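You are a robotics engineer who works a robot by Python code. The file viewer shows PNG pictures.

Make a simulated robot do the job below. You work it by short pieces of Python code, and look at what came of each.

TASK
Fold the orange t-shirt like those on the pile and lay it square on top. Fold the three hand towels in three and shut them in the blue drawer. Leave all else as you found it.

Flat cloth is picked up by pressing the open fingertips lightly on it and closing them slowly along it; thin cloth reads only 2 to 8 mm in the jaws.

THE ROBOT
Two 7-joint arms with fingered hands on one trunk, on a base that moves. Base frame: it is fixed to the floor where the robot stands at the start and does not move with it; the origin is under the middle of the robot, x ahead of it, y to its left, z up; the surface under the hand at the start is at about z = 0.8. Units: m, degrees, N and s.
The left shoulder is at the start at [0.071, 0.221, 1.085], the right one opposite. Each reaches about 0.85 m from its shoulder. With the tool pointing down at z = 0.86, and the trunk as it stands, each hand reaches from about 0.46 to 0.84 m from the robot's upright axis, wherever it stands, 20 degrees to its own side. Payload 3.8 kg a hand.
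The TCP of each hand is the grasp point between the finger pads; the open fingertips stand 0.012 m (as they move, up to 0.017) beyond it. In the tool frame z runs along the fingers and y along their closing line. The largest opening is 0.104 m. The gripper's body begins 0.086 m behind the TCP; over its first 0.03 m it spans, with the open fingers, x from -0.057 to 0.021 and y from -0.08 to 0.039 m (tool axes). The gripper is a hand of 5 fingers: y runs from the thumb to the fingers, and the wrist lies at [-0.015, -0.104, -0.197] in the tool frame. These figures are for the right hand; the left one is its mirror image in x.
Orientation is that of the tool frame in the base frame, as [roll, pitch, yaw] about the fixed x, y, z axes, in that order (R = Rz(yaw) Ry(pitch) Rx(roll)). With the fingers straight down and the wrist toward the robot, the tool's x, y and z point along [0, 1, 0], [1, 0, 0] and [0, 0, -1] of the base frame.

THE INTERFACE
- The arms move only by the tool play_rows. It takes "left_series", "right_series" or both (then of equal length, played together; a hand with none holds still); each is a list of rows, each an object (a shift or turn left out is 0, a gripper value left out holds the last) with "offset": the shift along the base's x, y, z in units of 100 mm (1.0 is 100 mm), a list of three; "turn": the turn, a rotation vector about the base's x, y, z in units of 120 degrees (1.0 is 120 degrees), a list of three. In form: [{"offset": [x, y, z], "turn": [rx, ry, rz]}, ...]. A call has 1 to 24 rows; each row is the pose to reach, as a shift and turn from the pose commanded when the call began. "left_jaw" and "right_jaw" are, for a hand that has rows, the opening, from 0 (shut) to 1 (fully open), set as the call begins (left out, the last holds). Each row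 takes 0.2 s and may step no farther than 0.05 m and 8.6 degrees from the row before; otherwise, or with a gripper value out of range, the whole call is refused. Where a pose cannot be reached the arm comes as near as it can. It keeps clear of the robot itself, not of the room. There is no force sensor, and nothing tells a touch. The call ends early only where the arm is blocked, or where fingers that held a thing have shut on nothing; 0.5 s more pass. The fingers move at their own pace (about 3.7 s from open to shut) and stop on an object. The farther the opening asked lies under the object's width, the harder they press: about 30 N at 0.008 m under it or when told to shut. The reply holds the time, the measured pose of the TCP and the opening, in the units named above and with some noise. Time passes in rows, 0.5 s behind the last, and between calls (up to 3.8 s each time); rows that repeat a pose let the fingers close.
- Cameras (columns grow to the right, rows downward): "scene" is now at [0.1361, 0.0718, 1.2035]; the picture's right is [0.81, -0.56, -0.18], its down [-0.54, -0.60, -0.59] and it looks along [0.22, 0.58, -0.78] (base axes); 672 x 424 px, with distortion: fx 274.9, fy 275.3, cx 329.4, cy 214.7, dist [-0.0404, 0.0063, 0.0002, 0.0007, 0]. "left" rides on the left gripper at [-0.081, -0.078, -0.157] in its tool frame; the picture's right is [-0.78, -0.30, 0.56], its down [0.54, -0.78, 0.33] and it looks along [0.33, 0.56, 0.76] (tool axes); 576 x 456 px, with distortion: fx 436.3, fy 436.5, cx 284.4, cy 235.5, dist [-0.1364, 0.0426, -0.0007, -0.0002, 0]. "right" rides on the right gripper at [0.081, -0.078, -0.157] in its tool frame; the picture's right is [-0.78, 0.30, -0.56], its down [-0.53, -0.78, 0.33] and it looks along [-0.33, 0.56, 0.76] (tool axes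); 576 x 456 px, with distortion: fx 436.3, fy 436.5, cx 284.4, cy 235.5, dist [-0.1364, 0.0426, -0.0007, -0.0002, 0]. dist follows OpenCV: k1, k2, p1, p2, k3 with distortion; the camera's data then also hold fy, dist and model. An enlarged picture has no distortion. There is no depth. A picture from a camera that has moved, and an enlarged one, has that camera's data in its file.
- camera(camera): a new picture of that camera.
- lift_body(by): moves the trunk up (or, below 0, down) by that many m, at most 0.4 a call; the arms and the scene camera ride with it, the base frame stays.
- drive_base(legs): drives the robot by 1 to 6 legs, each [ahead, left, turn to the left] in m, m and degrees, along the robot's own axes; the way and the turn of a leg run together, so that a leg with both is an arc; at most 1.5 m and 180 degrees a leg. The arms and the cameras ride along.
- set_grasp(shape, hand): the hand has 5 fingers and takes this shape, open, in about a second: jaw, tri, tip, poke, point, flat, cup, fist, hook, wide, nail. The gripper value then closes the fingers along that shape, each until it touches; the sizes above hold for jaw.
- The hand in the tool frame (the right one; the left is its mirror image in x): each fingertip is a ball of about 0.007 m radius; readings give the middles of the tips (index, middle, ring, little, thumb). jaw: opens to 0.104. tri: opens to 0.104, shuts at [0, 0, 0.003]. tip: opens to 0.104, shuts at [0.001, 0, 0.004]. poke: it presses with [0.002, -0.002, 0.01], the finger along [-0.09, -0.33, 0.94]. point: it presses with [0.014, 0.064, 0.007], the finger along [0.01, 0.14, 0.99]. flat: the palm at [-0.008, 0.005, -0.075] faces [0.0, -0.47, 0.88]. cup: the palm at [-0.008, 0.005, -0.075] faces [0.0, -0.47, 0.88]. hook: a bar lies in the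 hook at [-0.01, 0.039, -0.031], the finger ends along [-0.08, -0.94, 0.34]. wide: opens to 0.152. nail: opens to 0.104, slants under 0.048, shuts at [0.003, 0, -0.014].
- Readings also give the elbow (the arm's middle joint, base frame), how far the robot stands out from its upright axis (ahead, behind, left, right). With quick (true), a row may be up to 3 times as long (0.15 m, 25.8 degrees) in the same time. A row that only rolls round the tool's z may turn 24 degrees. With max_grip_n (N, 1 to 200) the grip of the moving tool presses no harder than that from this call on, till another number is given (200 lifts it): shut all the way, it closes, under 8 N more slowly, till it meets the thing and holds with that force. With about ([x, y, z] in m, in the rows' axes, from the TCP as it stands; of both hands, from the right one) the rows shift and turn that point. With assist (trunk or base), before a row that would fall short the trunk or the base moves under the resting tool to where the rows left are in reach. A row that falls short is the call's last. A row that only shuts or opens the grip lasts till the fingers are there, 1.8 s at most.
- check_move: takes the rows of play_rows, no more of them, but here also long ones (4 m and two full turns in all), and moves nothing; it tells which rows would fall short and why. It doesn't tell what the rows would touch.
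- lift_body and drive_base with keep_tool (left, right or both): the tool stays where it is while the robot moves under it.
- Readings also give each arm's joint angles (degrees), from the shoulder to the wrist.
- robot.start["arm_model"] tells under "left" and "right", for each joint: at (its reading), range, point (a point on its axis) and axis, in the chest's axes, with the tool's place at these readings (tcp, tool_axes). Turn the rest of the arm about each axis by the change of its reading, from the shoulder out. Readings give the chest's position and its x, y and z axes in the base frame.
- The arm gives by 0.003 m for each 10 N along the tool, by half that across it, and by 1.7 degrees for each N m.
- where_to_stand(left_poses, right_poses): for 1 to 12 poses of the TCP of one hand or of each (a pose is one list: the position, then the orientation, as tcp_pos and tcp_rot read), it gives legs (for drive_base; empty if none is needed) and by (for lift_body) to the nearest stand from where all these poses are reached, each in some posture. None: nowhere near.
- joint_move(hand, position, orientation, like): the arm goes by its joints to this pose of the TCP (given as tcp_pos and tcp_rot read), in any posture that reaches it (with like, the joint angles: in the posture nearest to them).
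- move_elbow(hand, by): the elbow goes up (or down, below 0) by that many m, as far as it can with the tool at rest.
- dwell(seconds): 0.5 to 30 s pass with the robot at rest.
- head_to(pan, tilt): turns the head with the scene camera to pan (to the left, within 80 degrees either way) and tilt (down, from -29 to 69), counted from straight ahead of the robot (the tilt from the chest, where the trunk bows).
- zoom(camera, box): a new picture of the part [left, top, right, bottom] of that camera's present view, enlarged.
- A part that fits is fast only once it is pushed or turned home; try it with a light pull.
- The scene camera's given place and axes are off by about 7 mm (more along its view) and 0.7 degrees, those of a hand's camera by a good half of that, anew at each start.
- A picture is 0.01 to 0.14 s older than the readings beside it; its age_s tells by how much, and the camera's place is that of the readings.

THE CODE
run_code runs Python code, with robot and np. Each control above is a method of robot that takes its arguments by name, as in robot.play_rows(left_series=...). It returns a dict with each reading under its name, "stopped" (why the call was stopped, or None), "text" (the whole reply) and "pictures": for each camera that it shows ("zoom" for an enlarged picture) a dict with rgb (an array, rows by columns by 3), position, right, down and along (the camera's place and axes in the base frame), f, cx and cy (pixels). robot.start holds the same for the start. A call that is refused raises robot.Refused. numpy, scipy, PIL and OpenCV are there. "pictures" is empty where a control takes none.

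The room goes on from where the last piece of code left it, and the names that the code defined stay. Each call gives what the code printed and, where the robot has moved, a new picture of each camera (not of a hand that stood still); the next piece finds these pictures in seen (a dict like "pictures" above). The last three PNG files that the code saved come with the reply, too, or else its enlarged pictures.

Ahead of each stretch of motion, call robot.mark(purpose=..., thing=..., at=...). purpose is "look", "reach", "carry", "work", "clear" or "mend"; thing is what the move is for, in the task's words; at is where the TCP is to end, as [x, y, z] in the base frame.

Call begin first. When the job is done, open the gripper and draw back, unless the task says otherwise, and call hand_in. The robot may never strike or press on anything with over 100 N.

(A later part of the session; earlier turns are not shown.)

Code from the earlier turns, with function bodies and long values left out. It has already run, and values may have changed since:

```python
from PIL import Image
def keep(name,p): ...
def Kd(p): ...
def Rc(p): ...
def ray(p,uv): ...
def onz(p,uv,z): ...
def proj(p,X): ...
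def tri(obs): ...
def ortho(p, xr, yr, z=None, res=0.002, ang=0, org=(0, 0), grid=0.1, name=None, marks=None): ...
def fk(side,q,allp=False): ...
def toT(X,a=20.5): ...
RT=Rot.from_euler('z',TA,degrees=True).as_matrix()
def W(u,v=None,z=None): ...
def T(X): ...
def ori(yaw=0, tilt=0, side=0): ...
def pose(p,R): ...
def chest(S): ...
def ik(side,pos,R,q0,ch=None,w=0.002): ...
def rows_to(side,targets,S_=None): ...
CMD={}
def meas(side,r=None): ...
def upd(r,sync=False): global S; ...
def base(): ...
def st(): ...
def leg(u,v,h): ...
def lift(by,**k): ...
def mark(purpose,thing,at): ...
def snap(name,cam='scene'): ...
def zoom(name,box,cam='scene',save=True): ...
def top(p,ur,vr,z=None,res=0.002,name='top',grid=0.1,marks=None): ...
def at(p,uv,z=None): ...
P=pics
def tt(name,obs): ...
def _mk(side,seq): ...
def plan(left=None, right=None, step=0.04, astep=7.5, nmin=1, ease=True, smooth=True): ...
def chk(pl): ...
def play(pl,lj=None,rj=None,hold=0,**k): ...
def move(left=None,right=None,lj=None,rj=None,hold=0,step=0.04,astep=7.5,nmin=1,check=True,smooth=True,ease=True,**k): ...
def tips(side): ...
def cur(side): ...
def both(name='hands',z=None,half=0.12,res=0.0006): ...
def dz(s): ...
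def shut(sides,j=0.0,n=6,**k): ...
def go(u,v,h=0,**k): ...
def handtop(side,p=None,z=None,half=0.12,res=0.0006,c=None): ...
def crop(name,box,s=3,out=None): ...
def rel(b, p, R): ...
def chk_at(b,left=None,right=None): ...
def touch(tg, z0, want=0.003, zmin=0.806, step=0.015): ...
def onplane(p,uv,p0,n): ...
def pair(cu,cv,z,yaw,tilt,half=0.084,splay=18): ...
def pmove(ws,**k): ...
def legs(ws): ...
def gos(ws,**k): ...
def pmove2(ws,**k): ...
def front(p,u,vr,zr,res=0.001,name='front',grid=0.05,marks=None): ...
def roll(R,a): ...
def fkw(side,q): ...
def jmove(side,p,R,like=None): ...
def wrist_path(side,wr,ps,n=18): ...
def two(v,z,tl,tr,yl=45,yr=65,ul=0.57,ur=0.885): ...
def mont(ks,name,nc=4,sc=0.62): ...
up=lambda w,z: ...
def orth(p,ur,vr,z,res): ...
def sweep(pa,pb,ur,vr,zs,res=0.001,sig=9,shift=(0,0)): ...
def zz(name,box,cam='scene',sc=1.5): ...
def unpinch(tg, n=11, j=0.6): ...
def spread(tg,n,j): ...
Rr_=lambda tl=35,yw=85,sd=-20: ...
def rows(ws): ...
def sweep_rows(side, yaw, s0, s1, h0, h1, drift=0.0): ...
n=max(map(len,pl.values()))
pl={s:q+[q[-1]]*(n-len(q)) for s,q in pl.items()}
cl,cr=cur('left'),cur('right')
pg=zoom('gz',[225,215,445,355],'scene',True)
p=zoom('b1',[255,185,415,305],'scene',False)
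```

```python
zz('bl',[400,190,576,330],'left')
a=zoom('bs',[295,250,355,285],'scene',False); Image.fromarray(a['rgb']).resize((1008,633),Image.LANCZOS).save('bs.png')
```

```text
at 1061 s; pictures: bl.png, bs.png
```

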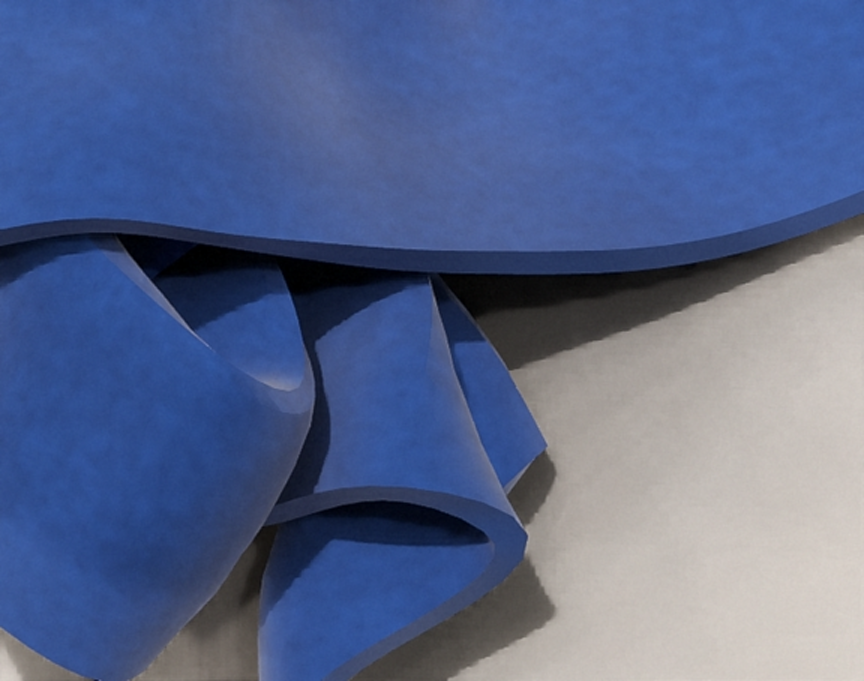

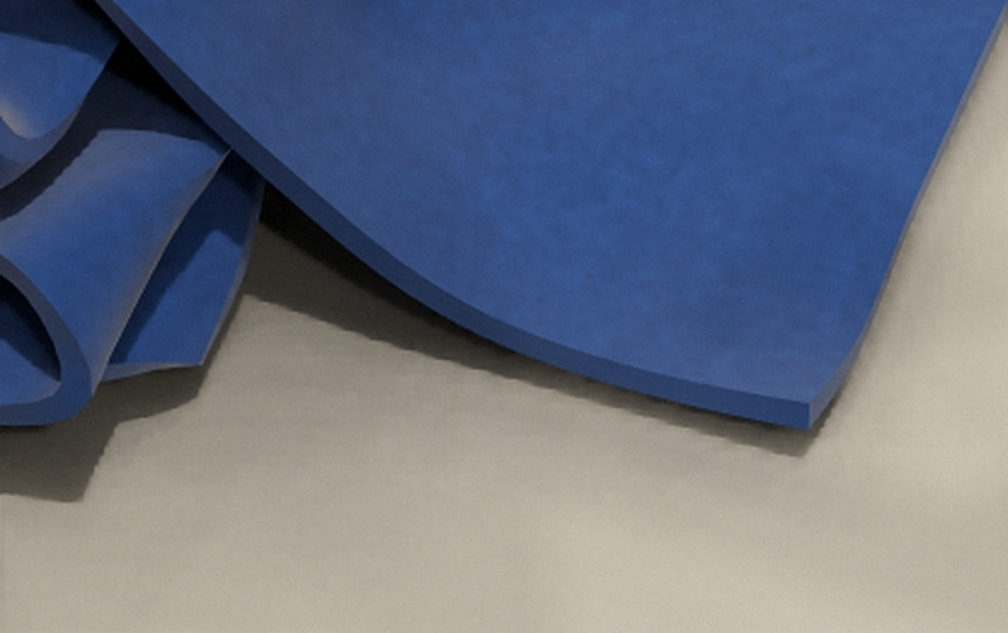

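```python
def by_thumb(t,R,s):
    Rt=RT.T@R
    return tuple(np.array(t)+Rt[:,1]*s/2-Rt[:,2]*0.003)
Rb=ori(-14,28); s=0.062
L=[(by_thumb((0.50,0.70,0.89),Rb,s),ori(-12,22)),(by_thumb((0.517,0.672,0.832),Rb,s),Rb)]
print(chk(plan(left=L+[(by_thumb((0.53,0.672,0.814),Rb,s),Rb),(by_thumb((0.568,0.666,0.814),Rb,s),Rb),(by_thumb((0.555,0.628,0.814),Rb,s),Rb)]))[:300])
move(left=L,right=[((0.53,0.42,0.96),None),((0.55,0.40,0.98),ori(10,15))],lj=0.45,rj=0.45,step=0.03,nmin=9)
st(); print(np.round(tips('left'),4))
snap('l1','left'); Image.fromarray(handtop('left',P['l1'],z=0.807,half=0.09,res=0.0003)).save('lt.png')
```

```text
every row is in reach
t 1066.1 base [ 0.07   0.637 -0.7  ] trunk [-0.285, 0.171] chest [0.065 0.638 1.214] pitch 4.5
  left [0.5421 0.667  0.849 ] cmd [0.5422 0.6657 0.8492] rot [152.    0.   96.5] w 0.0461 q [34.4, 40.6, -71.2, 117.1, -20.9, -58.9, 76.2] elb [0.24 1.03 1.01]
  right [0.5502 0.4016 0.9805] cmd [0.55 0.4  0.98] rot [165.1   0.1 120.2] w 0.0468 q [7.8, 31.6, 0.3, 131.1, 28.9, -76.5, 12.0] elb [0.15 0.26 0.96]
[[0.5682 0.6547 0.8596]
 [0.5724 0.6706 0.8598]
 [0.5744 0.6868 0.8629]
 [0.5755 0.7029 0.8753]
 [0.5165 0.6734 0.8319]]
at 1066 s; pictures: scene, right, left, lt.png
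```

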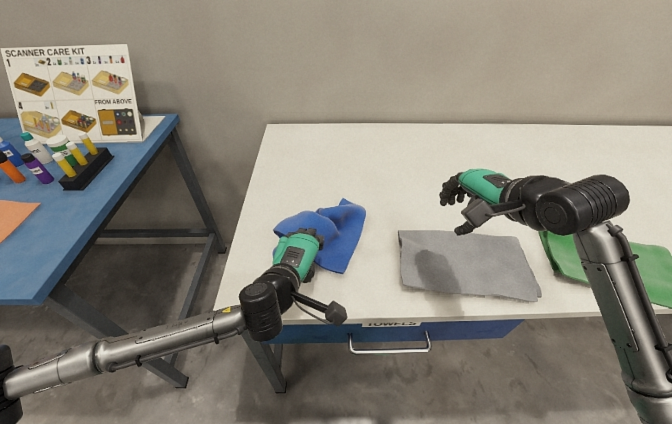

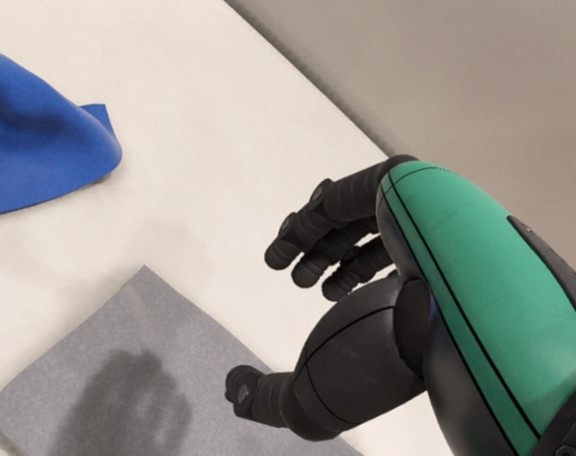

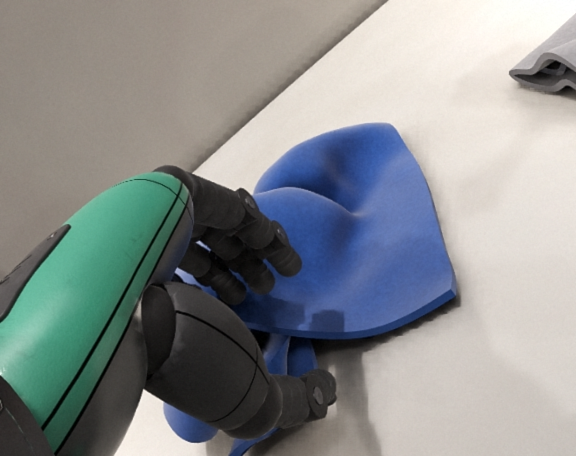

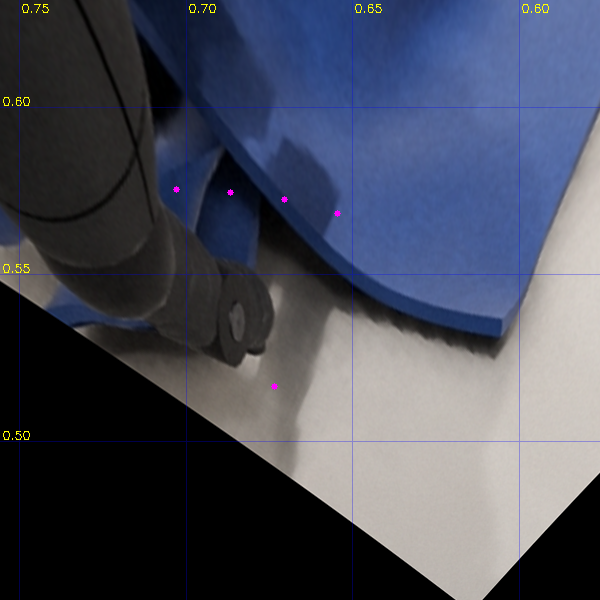

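```python
L=[(by_thumb((0.527,0.668,0.8148),Rb,s),Rb),(by_thumb((0.563,0.665,0.8138),Rb,s),Rb)]
move(left=L,step=0.012)
print(np.round(tips('left'),4),dz('left')); zz('lz',[220,220,500,440],'left')
```

```text
[[0.6144 0.6478 0.8419]
 [0.6186 0.6638 0.8421]
 [0.6222 0.6809 0.8461]
 [0.6217 0.6961 0.8576]
 [0.5625 0.6668 0.8147]] 0.00029753877506055737
at 1068 s; pictures: scene, left, lz.png
```

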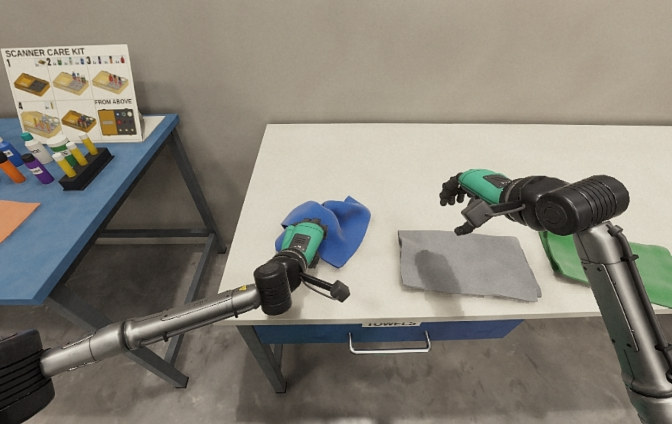

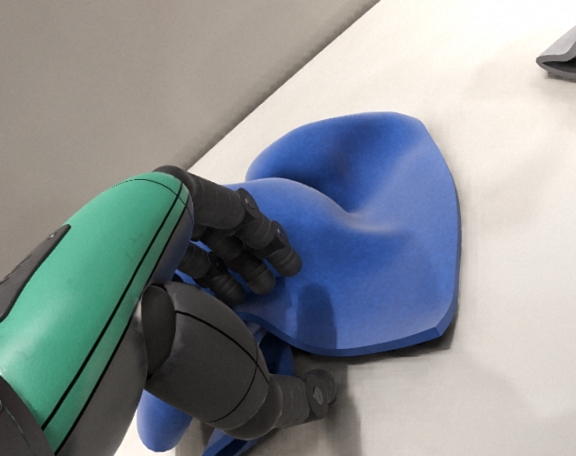

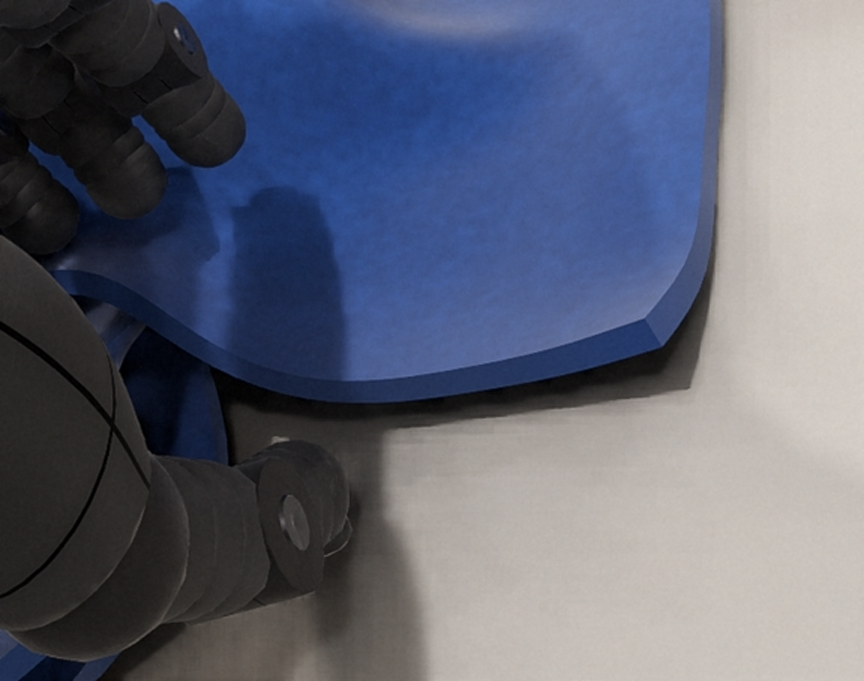

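```python
snap('l2','left'); Image.fromarray(handtop('left',P['l2'],z=0.807,half=0.09,res=0.0003)).save('lt.png')
a=zoom('bs',[300,235,370,280],'scene',True)
print(at(P['lz'],[(690/1.5,388/1.5)],0.806).round(4))
for z in (0.806,0.812,0.818): print(z,at(P['lz'],[(662/1.5,348/1.5),(500/1.5,385/1.5),(350/1.5,402/1.5)],z).round(4).tolist())
```

```text
[[0.5409 0.6159 0.806 ]]
0.806 [[0.5483, 0.6153, 0.806], [0.5602, 0.6351, 0.806], [0.576, 0.6554, 0.806]]
0.812 [[0.5427, 0.6153, 0.812], [0.5541, 0.6342, 0.812], [0.5692, 0.6535, 0.812]]
0.818 [[0.5372, 0.6153, 0.818], [0.548, 0.6333, 0.818], [0.5623, 0.6517, 0.818]]
at 1068 s; pictures: lt.png, bs.png
```

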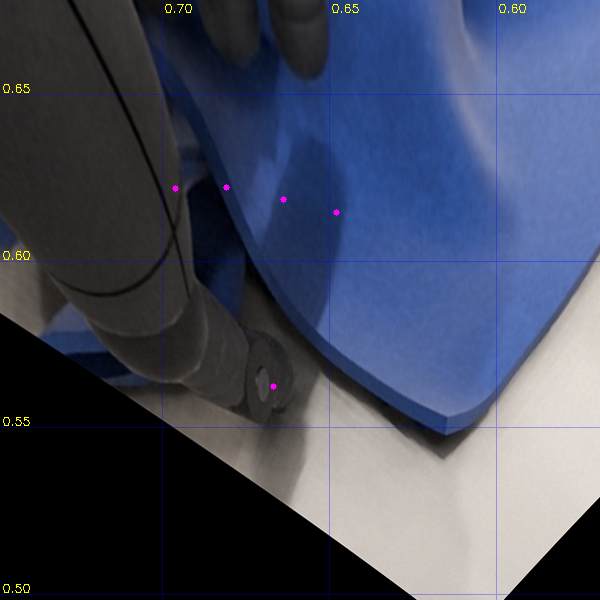

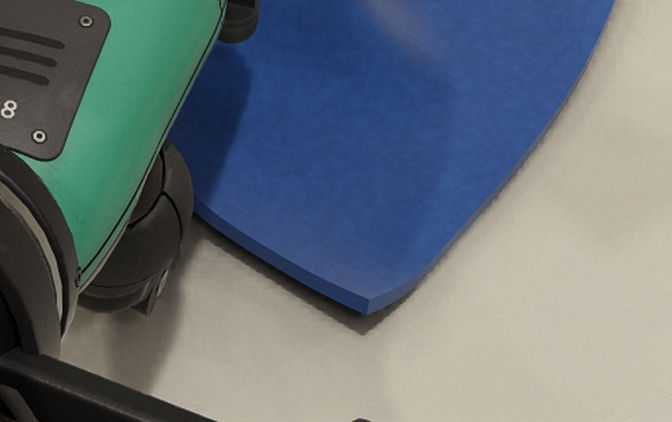

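```python
def by_fing(f,R,s):
    Rt=RT.T@R
    return tuple(np.array(f)-Rt[:,1]*s/2-Rt[:,2]*0.004)
s=0.072
c=cur('left')
L=[((c[0]-0.02,c[1]-0.012,0.858),ori(-12,20)),(by_fing((0.578,0.609,0.84),ori(-6,0),s),ori(-6,-1))]
D=[(0.578,-1),(0.50,-1),(0.485,12),(0.463,33),(0.444,50)]
LD=[(by_fing((f,0.609,0.8125),ori(-6,t),s),ori(-6,t)) for f,t in D]
print(chk(plan(left=L+LD))[:400])
move(left=L,lj=0.55,step=0.025)
print(np.round(tips('left'),4))
snap('l2','left'); Image.fromarray(handtop('left',P['l2'],z=0.81,half=0.09,res=0.0003)).save('lt.png')
```

```text
every row is in reach
[[0.5765 0.6036 0.8392]
 [0.578  0.6218 0.8393]
 [0.5808 0.638  0.843 ]
 [0.5848 0.6536 0.8545]
 [0.5058 0.6183 0.8419]]
at 1069 s; pictures: scene, left, lt.png
```

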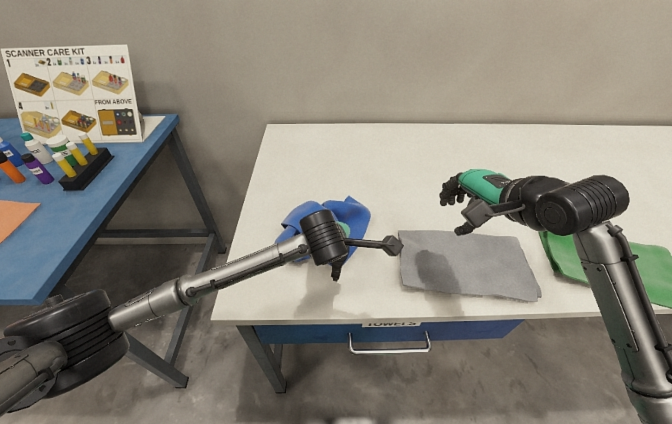

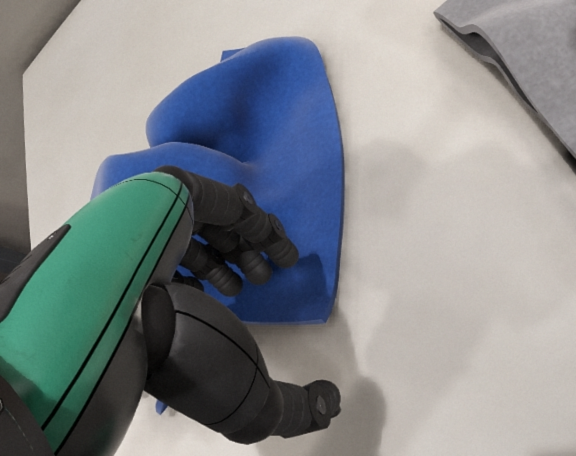

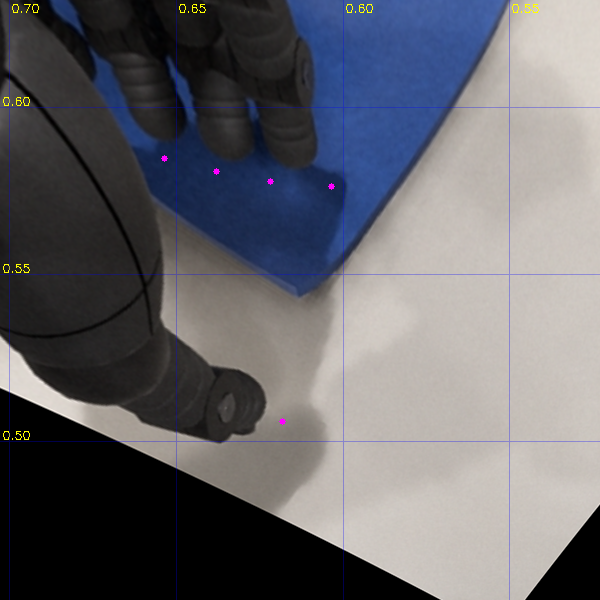

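```python
move(left=[(by_fing((0.58,0.607,0.8115),ori(-6,-1),s),ori(-6,-1))],step=0.014); print(dz('left'),np.round(tips('left'),4)[:2])
D=[(0.50,-1,0.8115),(0.487,12,0.8115),(0.466,33,0.8115),(0.449,50,0.812)]
LD=[(by_fing((f,0.607,z),ori(-6,t),s),ori(-6,t)) for f,t,z in D]
move(left=LD,step=0.02,astep=6)
st(); print(np.round(tips('left'),4)); zz('lz',[200,180,480,440],'left')
```

```text
0.0007723225876321571 [[0.5782 0.6024 0.8127]
 [0.5808 0.6191 0.8126]]
t 1073.3 base [ 0.07   0.637 -0.7  ] trunk [-0.285, 0.171] chest [0.065 0.638 1.213] pitch 4.5
  left [0.4221 0.6108 0.7874] cmd [0.4229 0.6097 0.787 ] rot [129.9   0.3 104.2] w 0.0572 q [27.2, 25.2, -98.4, 100.6, -68.4, -86.0, 106.5] elb [0.21 0.96 0.95]
  right [0.55   0.4014 0.9803] cmd [0.55 0.4  0.98] rot [165.1   0.1 120.2] w 0.0468 q [7.8, 31.6, 0.3, 131.1, 28.9, -76.5, 12.1] elb [0.15 0.26 0.96]
[[0.4465 0.6026 0.8117]
 [0.4484 0.6187 0.8114]
 [0.4483 0.6359 0.8153]
 [0.4424 0.6526 0.8242]
 [0.4012 0.6129 0.7581]]
at 1074 s; pictures: scene, left, lz.png
```

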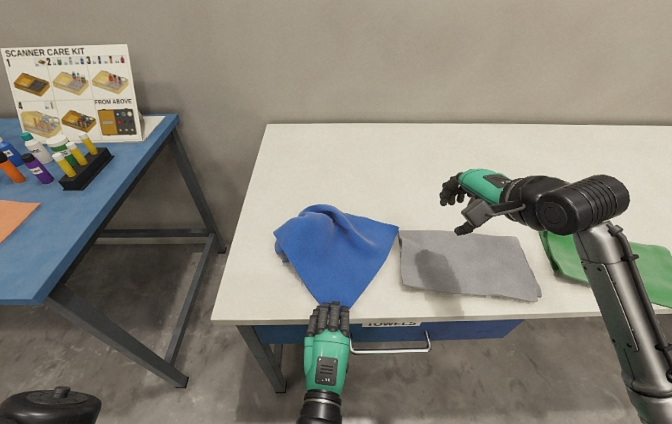

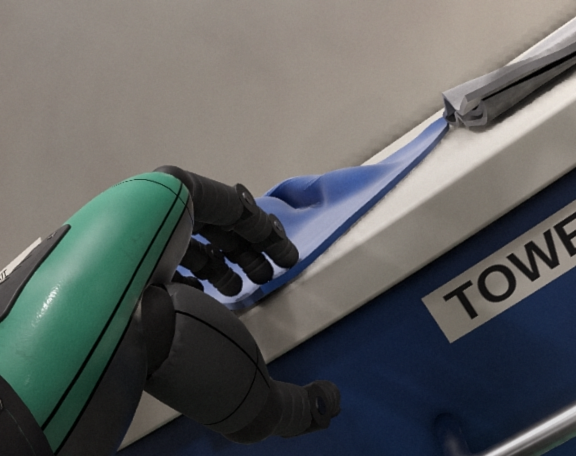

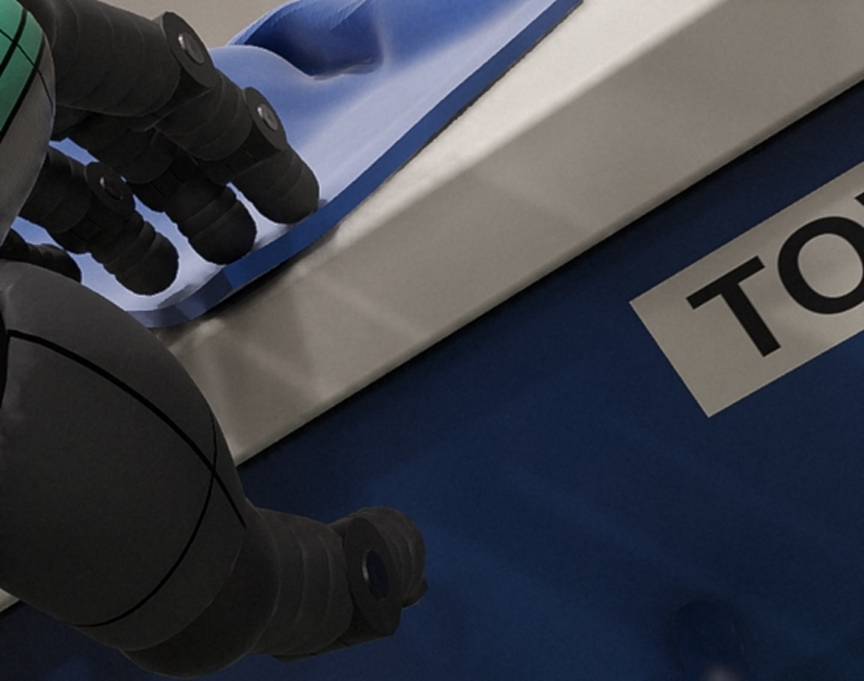

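```python
mk=lambda f,t,z:(by_fing((f,0.608,z),ori(-6,t),s),ori(-6,t))
move(left=[mk(0.452,46,0.824),mk(0.48,38,0.823),mk(0.484,38,0.8085)],step=0.014); print(dz('left'),np.round(tips('left'),4)[[0,1,4]])
move(left=[mk(0.449,48,0.8085)],step=0.01,astep=4)
print(dz('left'),np.round(tips('left'),4)[[0,1,4]]); zz('lz',[200,180,480,440],'left')
```

```text
0.0015117700972968606 [[0.4829 0.6029 0.8102]
 [0.4848 0.6197 0.8109]
 [0.4261 0.6149 0.7667]]
0.0014766912917507646 [[0.4489 0.6031 0.8102]
 [0.4498 0.6202 0.8104]
 [0.4    0.6136 0.7562]]
at 1077 s; pictures: scene, lz.png
```

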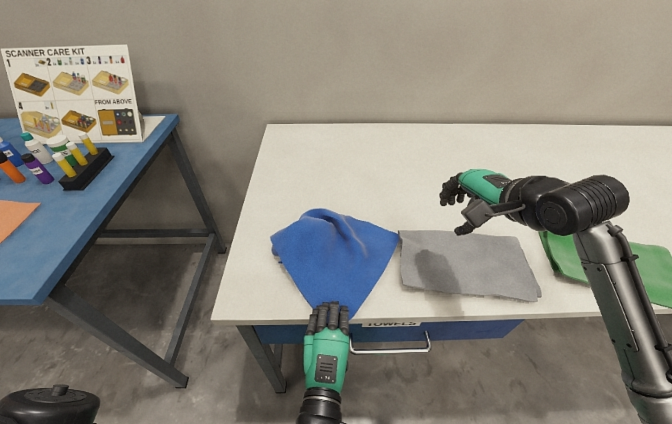

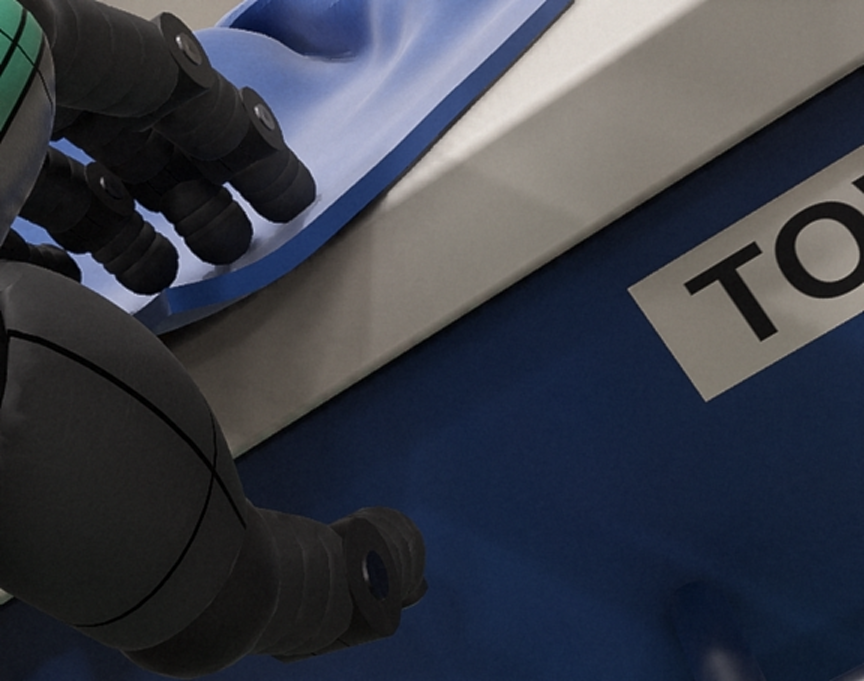

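```python
print(T(P['lz']['position']).round(3))
for v in (0.605,0.613,0.62): print(np.round(onplane(P['lz'],[(165/1.5,300/1.5)],np.array([0,v,0]),np.array([0,1,0])),4))
p=zoom('bs',[285,280,375,345],'scene',True); print(at(p,[(125,20),(215,150),(560,20),(490,190)],0.803).round(3))
```

```text
[0.246 0.549 0.833]
[[0.3738 0.605  0.8124]]
[[0.392  0.613  0.8094]]
[[0.408  0.62   0.8068]]
[[0.5   0.705 0.803]
 [0.453 0.672 0.803]
 [0.499 0.556 0.803]
 [0.439 0.584 0.803]]
at 1077 s; pictures: bs.png
```

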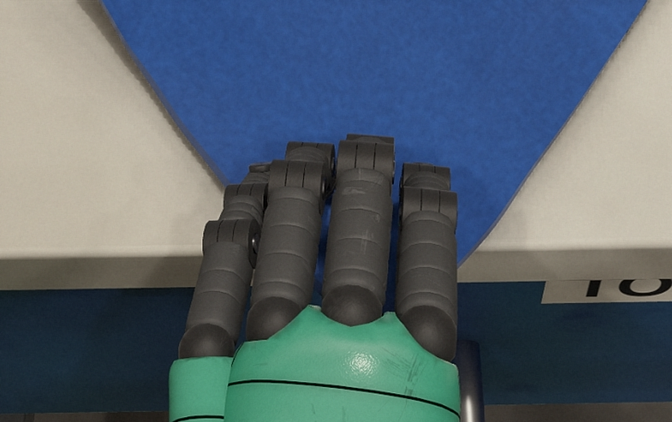

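```python
Rk=ori(-6,48); p0=np.array(cur('left')); p1=np.array(by_fing((0.436,0.608,0.8135),Rk,0.015)); n=11
pl={'left':[(W(p0+(p1-p0)*(i+1)/n+np.array([0,0,0.004*min(1,(i+1)/2)*(1-(i+1)/n)])),Rk) for i in range(n)]}
play(pl,lj=0.0)
mark('work','blue hand towel',(0.66,0.72,1.40))
move(left=[((0.445,0.612,0.85),ori(-6,46)),((0.50,0.63,0.93),ori(-8,42))],step=0.025)
st()
```

```text
t 1081.7 base [ 0.07   0.637 -0.7  ] trunk [-0.285, 0.171] chest [0.065 0.638 1.214] pitch 4.5
  left [0.4994 0.6312 0.9306] cmd [0.5  0.63 0.93] rot [138.1   0.3 102. ] w 0.0 q [40.7, 35.6, -84.0, 127.0, -38.4, -80.3, 84.1] elb [0.26 1.   1.01]
  right [0.5501 0.4015 0.9804] cmd [0.55 0.4  0.98] rot [165.1   0.1 120.2] w 0.0468 q [7.8, 31.6, 0.3, 131.1, 28.9, -76.5, 12.1] elb [0.15 0.26 0.96]
at 1082 s; pictures: scene, left
```

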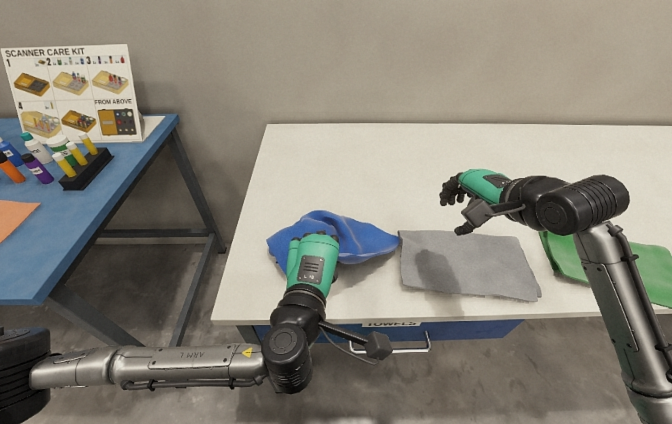

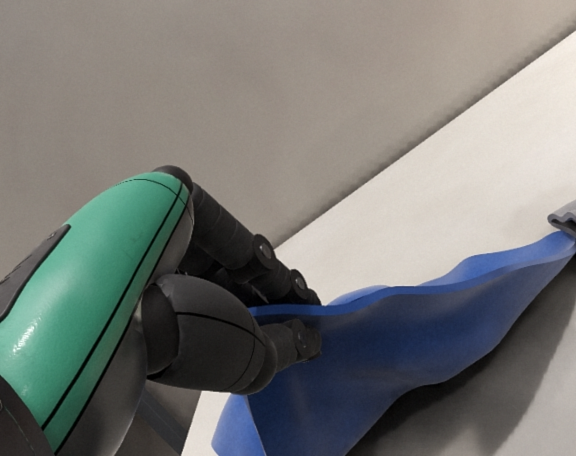

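```python
move(left=[((0.56,0.66,1.05),ori(-10,42)),((0.62,0.69,1.20),ori(-12,42)),((0.635,0.70,1.31),ori(-12,42))],right=[((0.56,0.40,1.0),None),((0.58,0.40,1.04),ori(5,10,30)),((0.60,0.42,1.08),ori(-5,3,60))])
lift(0.10)
go(0.13,0.65,0)
st(); snap('s_a','scene'); zz('h1',[200,0,400,280],'scene')
```

```text
t 1088.8 base [0.131 0.655 0.3  ] trunk [-0.385, 0.071] chest [0.108 0.651 1.315] pitch 0.9
  left [0.6951 0.7202 1.4089] cmd [0.6951 0.7202 1.4089] rot [138.1  -0.1  98.9] w 0.0 q [68.4, 22.4, -32.6, 111.9, 21.2, -83.2, 34.2] elb [0.41 0.97 1.23]
  right [0.6633 0.4399 1.1802] cmd [0.6633 0.4399 1.1802] rot [174.  -59.6 111.2] w 0.0468 q [21.4, 26.6, 9.5, 104.3, 71.0, -73.4, 31.7] elb [0.27 0.29 1.08]
at 1090 s; pictures: scene, right, left, h1.png
```

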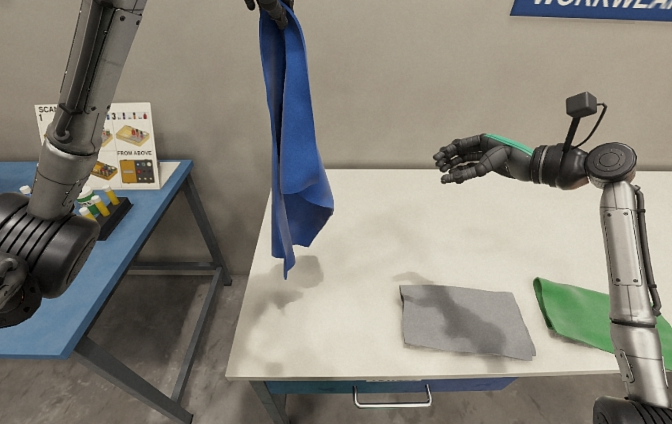

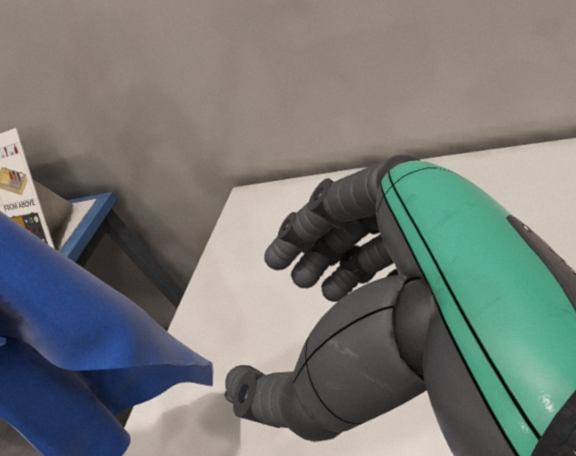

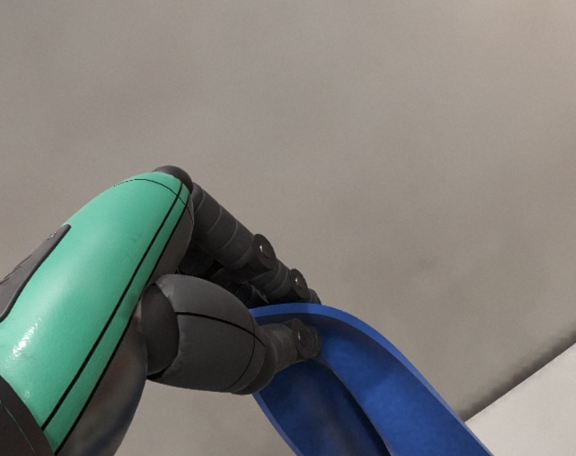

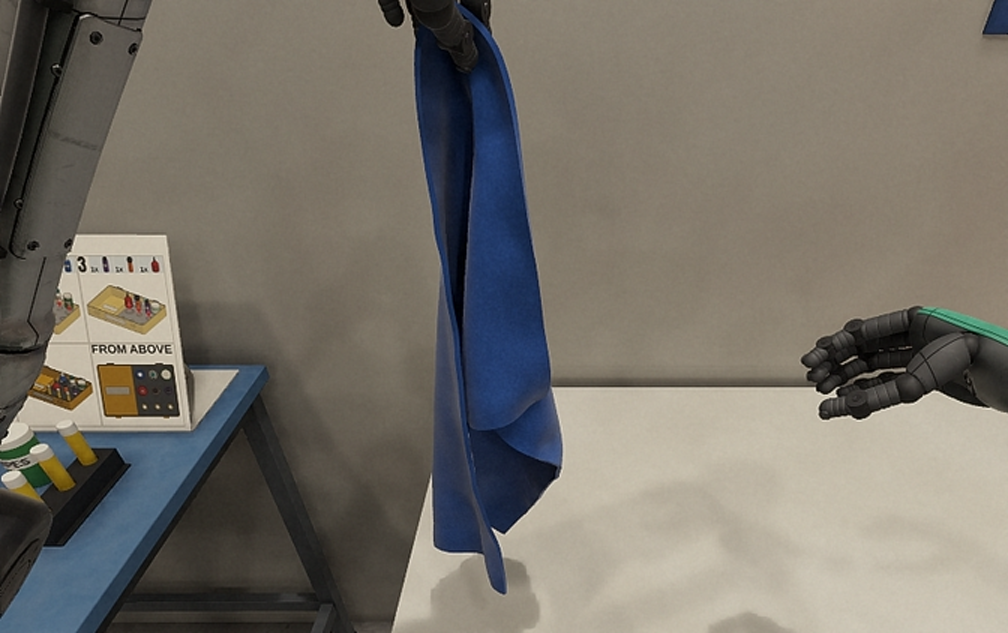

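```python
zz('h2',[270,110,350,230],'scene'); zz('h3',[0,190,260,456],'right'); snap('r1','right')
print(proj(P['r1'],W((0.70,0.67,1.15))) )
```

```text
[[ 52.63595497 291.1037148 ]]
at 1096 s; pictures: h2.png, h3.png
```

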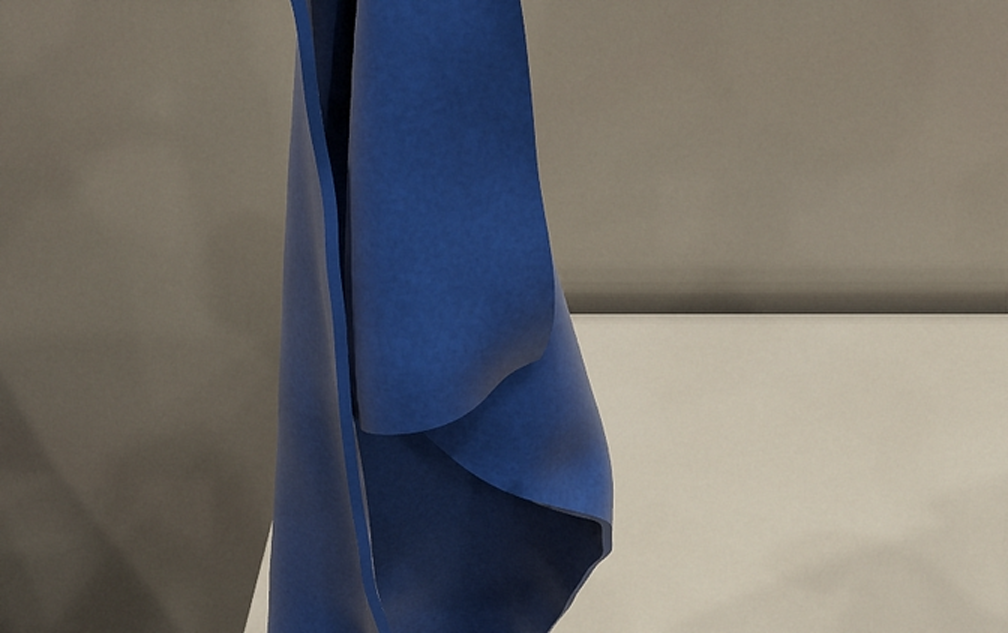

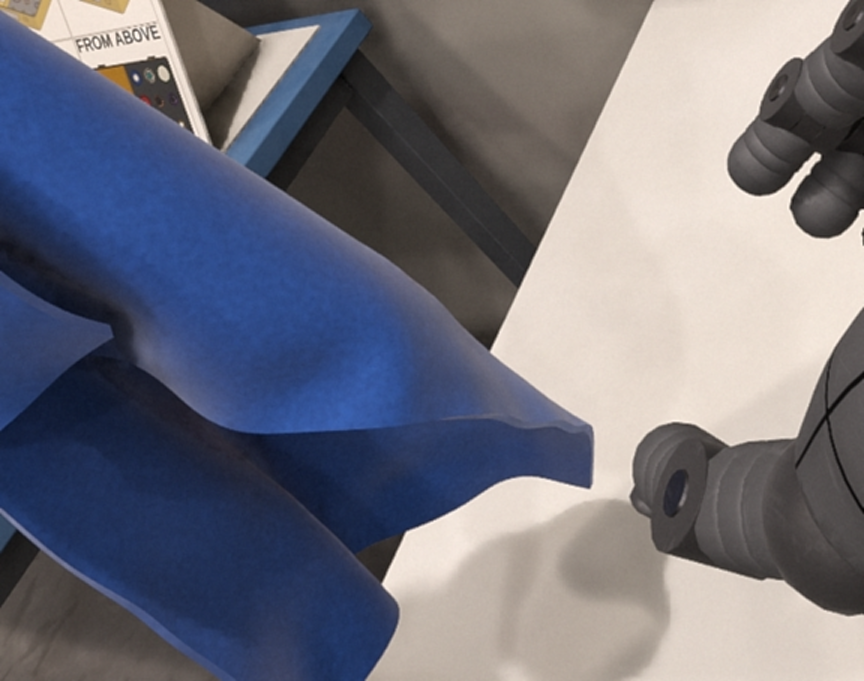

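```python
tt('tip',[('h2',(548/1.5,345/1.5)),('h3',(112/1.5,333/1.5))])
tt('flute2',[('h2',(610/1.5,545/1.5)),('h3',(592/1.5,450/1.5))])
print(T(P['r1']['position']).round(3))
for v in (0.65,0.665,0.68,0.70): print(v,np.round(onplane(P['h3'],[(112/1.5,333/1.5),(2/1.5,428/1.5),(2/1.5,272/1.5)],np.array([0,v,0]),np.array([0,1,0])),3).tolist())
for u in (0.65,0.68,0.71): print(u,np.round(onplane(P['h2'],[(545/1.5,355/1.5),(385/1.5,433/1.5),(525/1.5,5/1.5)],np.array([u,0,0]),np.array([1,0,0])),3).tolist())
```

```text
tip [0.663  0.6731 1.1537] [0.0036, 0.0036]
flute2 [0.731  0.6429 0.9735] [0.0133, 0.0133]
[0.57  0.351 1.326]
0.65 [[0.658, 0.65, 1.169], [0.625, 0.65, 1.178], [0.655, 0.65, 1.203]]
0.665 [[0.662, 0.665, 1.161], [0.628, 0.665, 1.17], [0.66, 0.665, 1.197]]
0.68 [[0.667, 0.68, 1.153], [0.631, 0.68, 1.163], [0.664, 0.68, 1.191]]
0.7 [[0.673, 0.7, 1.143], [0.634, 0.7, 1.153], [0.67, 0.7, 1.182]]
0.65 [[0.65, 0.673, 1.154], [0.65, 0.733, 1.119], [0.65, 0.675, 1.279]]
0.68 [[0.68, 0.674, 1.133], [0.68, 0.739, 1.096], [0.68, 0.677, 1.267]]
0.71 [[0.71, 0.676, 1.112], [0.71, 0.745, 1.072], [0.71, 0.678, 1.254]]
at 1096 s; pictures: none, as the robot has not moved
```

```python
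mark('reach','blue hand towel',(0.655,0.695,1.185))
Rg=ori(5,0,80)
print(chk(plan(right=[((0.665,0.61,1.28),Rg),((0.67,0.70,1.29),Rg),((0.655,0.695,1.185),Rg)]))[:300])
move(right=[((0.662,0.615,1.275),Rg)],rj=0.35,step=0.035)
st(); snap('r2','right'); zz('h2',[260,20,360,190],'scene')
```

```text
every row is in reach
t 1098.4 base [0.131 0.655 0.3  ] trunk [-0.385, 0.071] chest [0.107 0.65  1.315] pitch 0.9
  left [0.6944 0.7196 1.4101] cmd [0.6951 0.7202 1.4089] rot [138.   -0.2  98.9] w 0.0 q [68.5, 22.4, -32.5, 111.9, 21.2, -83.3, 34.2] elb [0.41 0.97 1.23]
  right [0.6614 0.6151 1.2751] cmd [0.662 0.615 1.275] rot [-178.9  -80.2  114.4] w 0.0364 q [32.8, 14.0, -6.3, 104.2, 71.3, -65.4, 50.1] elb [0.32 0.36 1.09]
at 1099 s; pictures: scene, right, h2.png
```

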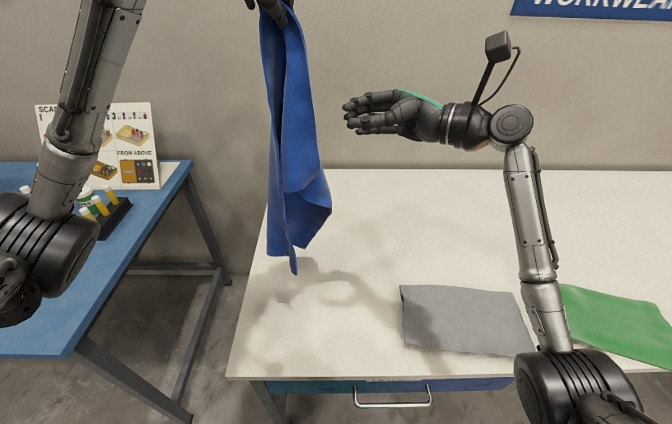

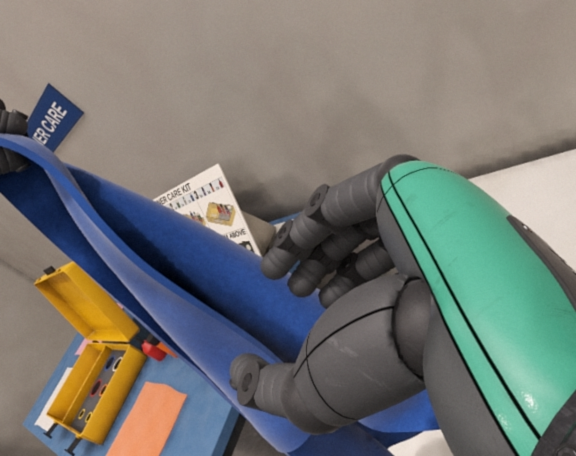

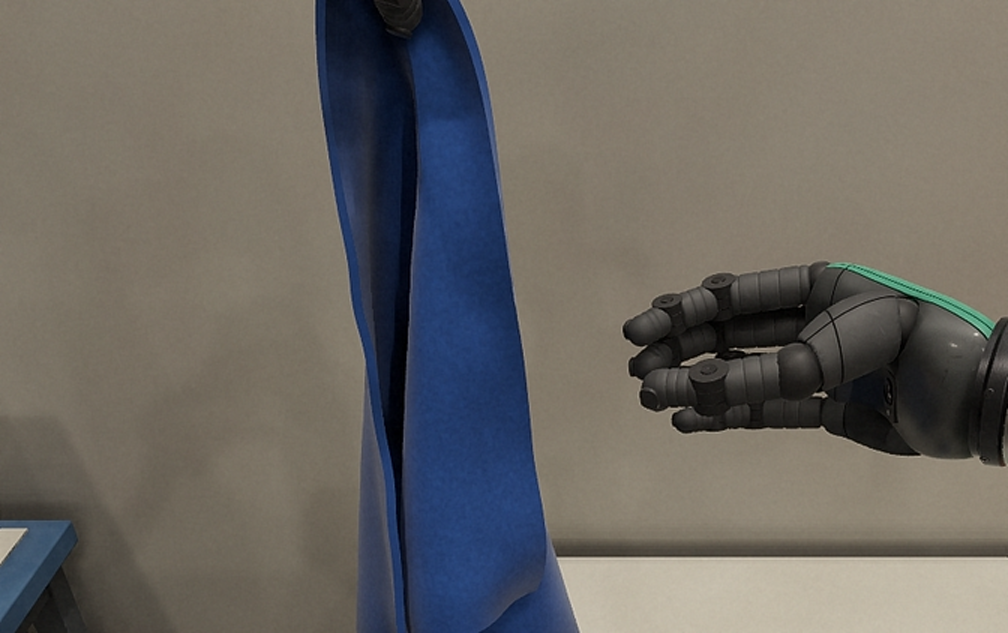

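```python
def match(pa,A,pb,B):
    B=np.array(B,float); tb=np.linspace(0,len(B)-1,300); Bs=np.stack([np.interp(tb,np.arange(len(B)),B[:,k]) for k in (0,1)],1)
    for a in A:
        best=min((tri([(pa,a),(pb,tuple(b))]) for b in Bs),key=lambda r:sum(r[1]))
        print(a,T(best[0]).round(3),best[1])
match(P['r2'],[(50,160),(75,190),(110,235),(160,279),(215,314),(260,347)],P['h2'],np.array([(455,0),(475,50),(493,150),(510,270),(530,440),(546,545),(540,590)])/1.5)
zz('r3',[0,110,330,456],'right')
```

```text
(50, 160) [0.688 0.694 1.387] [0.0, 0.0]
(75, 190) [0.681 0.688 1.369] [0.0001, 0.0001]
(110, 235) [0.67  0.683 1.343] [0.0002, 0.0002]
(160, 279) [0.665 0.679 1.31 ] [0.0001, 0.0001]
(215, 314) [0.665 0.676 1.274] [0.0003, 0.0003]
(260, 347) [0.662 0.674 1.239] [0.0, 0.0]
at 1100 s; pictures: r3.png
```

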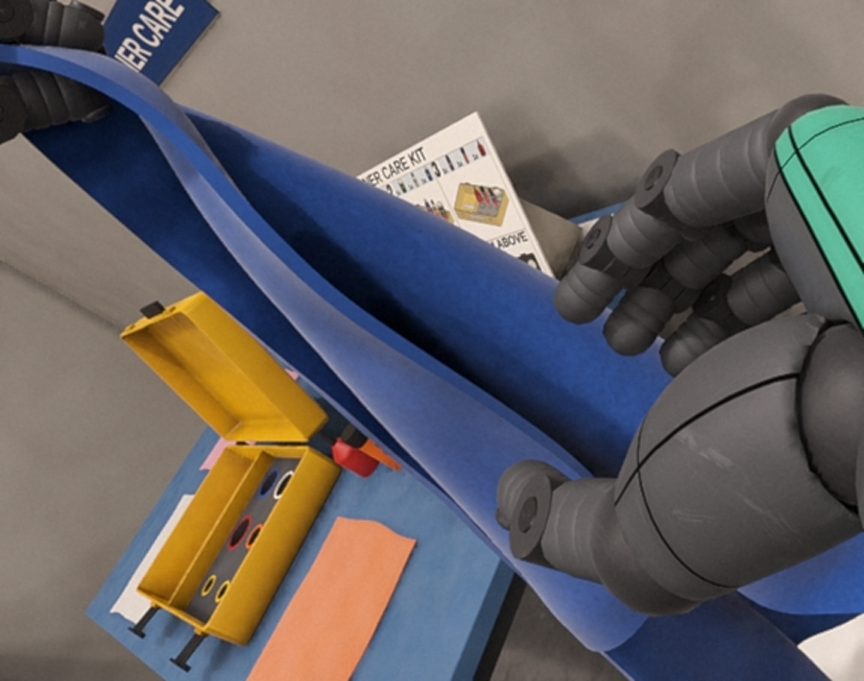

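```python
move(right=[((0.649,0.66,1.272),None),((0.647,0.694,1.265),None),((0.645,0.695,1.23),None),((0.643,0.694,1.188),None)],rj=0.42,step=0.018)
snap('r2','right'); zz('r3',[120,180,420,456],'right'); zz('h2',[260,90,370,220],'scene')
```

```text
at 1104 s; pictures: scene, right, r3.png, h2.png
```

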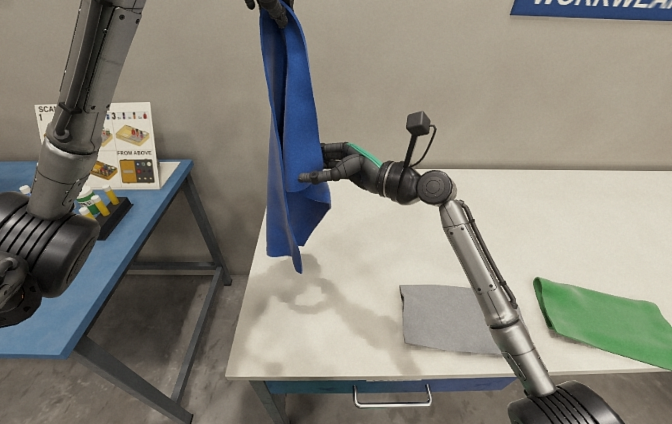

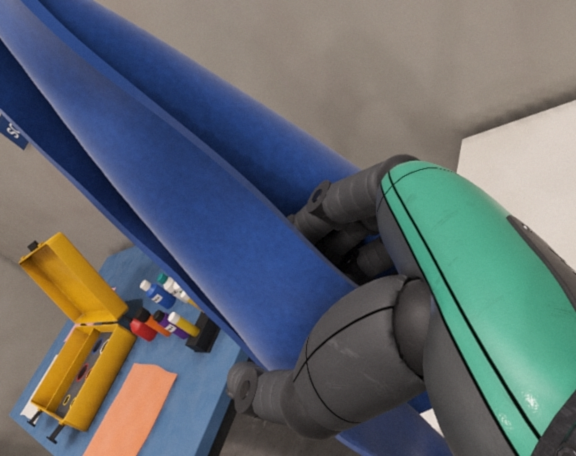

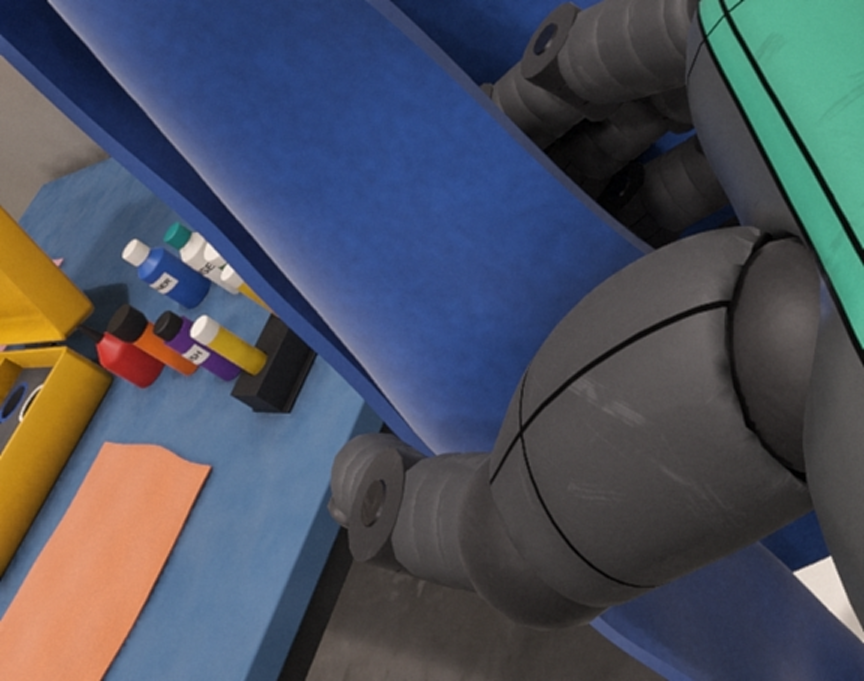

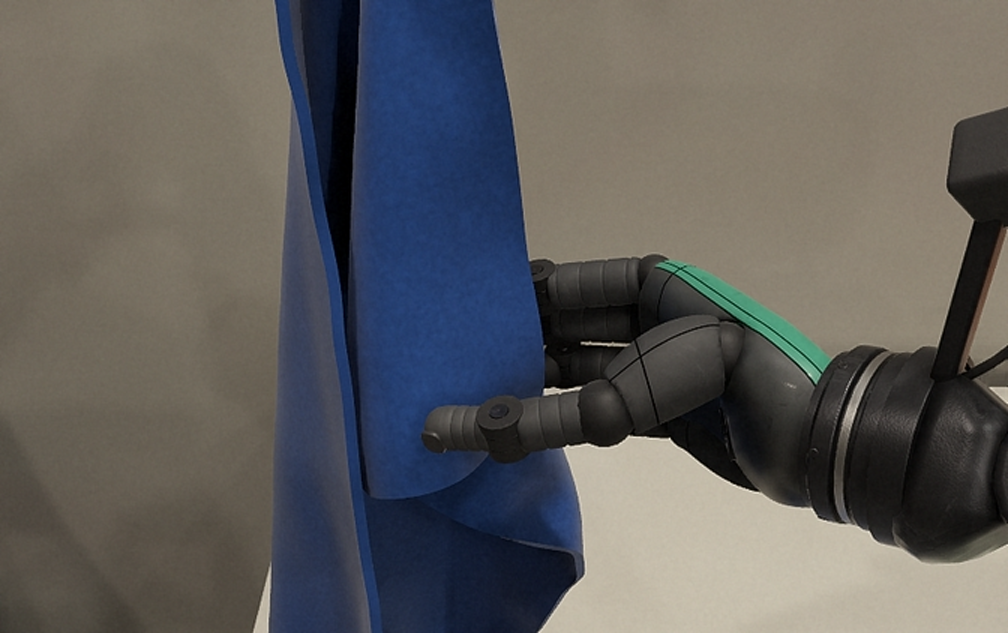

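```python
p0=np.array(cur('right')); p1=np.array((0.645,0.684,1.186)); n=8; R=CMD['right'][1]
play({'right':[(W(p0+(p1-p0)*min(1,(i+1)/4)),R) for i in range(n)]},rj=0.0)
mark('work','blue hand towel',(0.70,0.55,1.335))
move(right=[((0.66,0.61,1.21),ori(5,5,68))],step=0.025)
zz('h2',[240,0,420,220],'scene')
```

```text
at 1108 s; pictures: scene, right, h2.png
```

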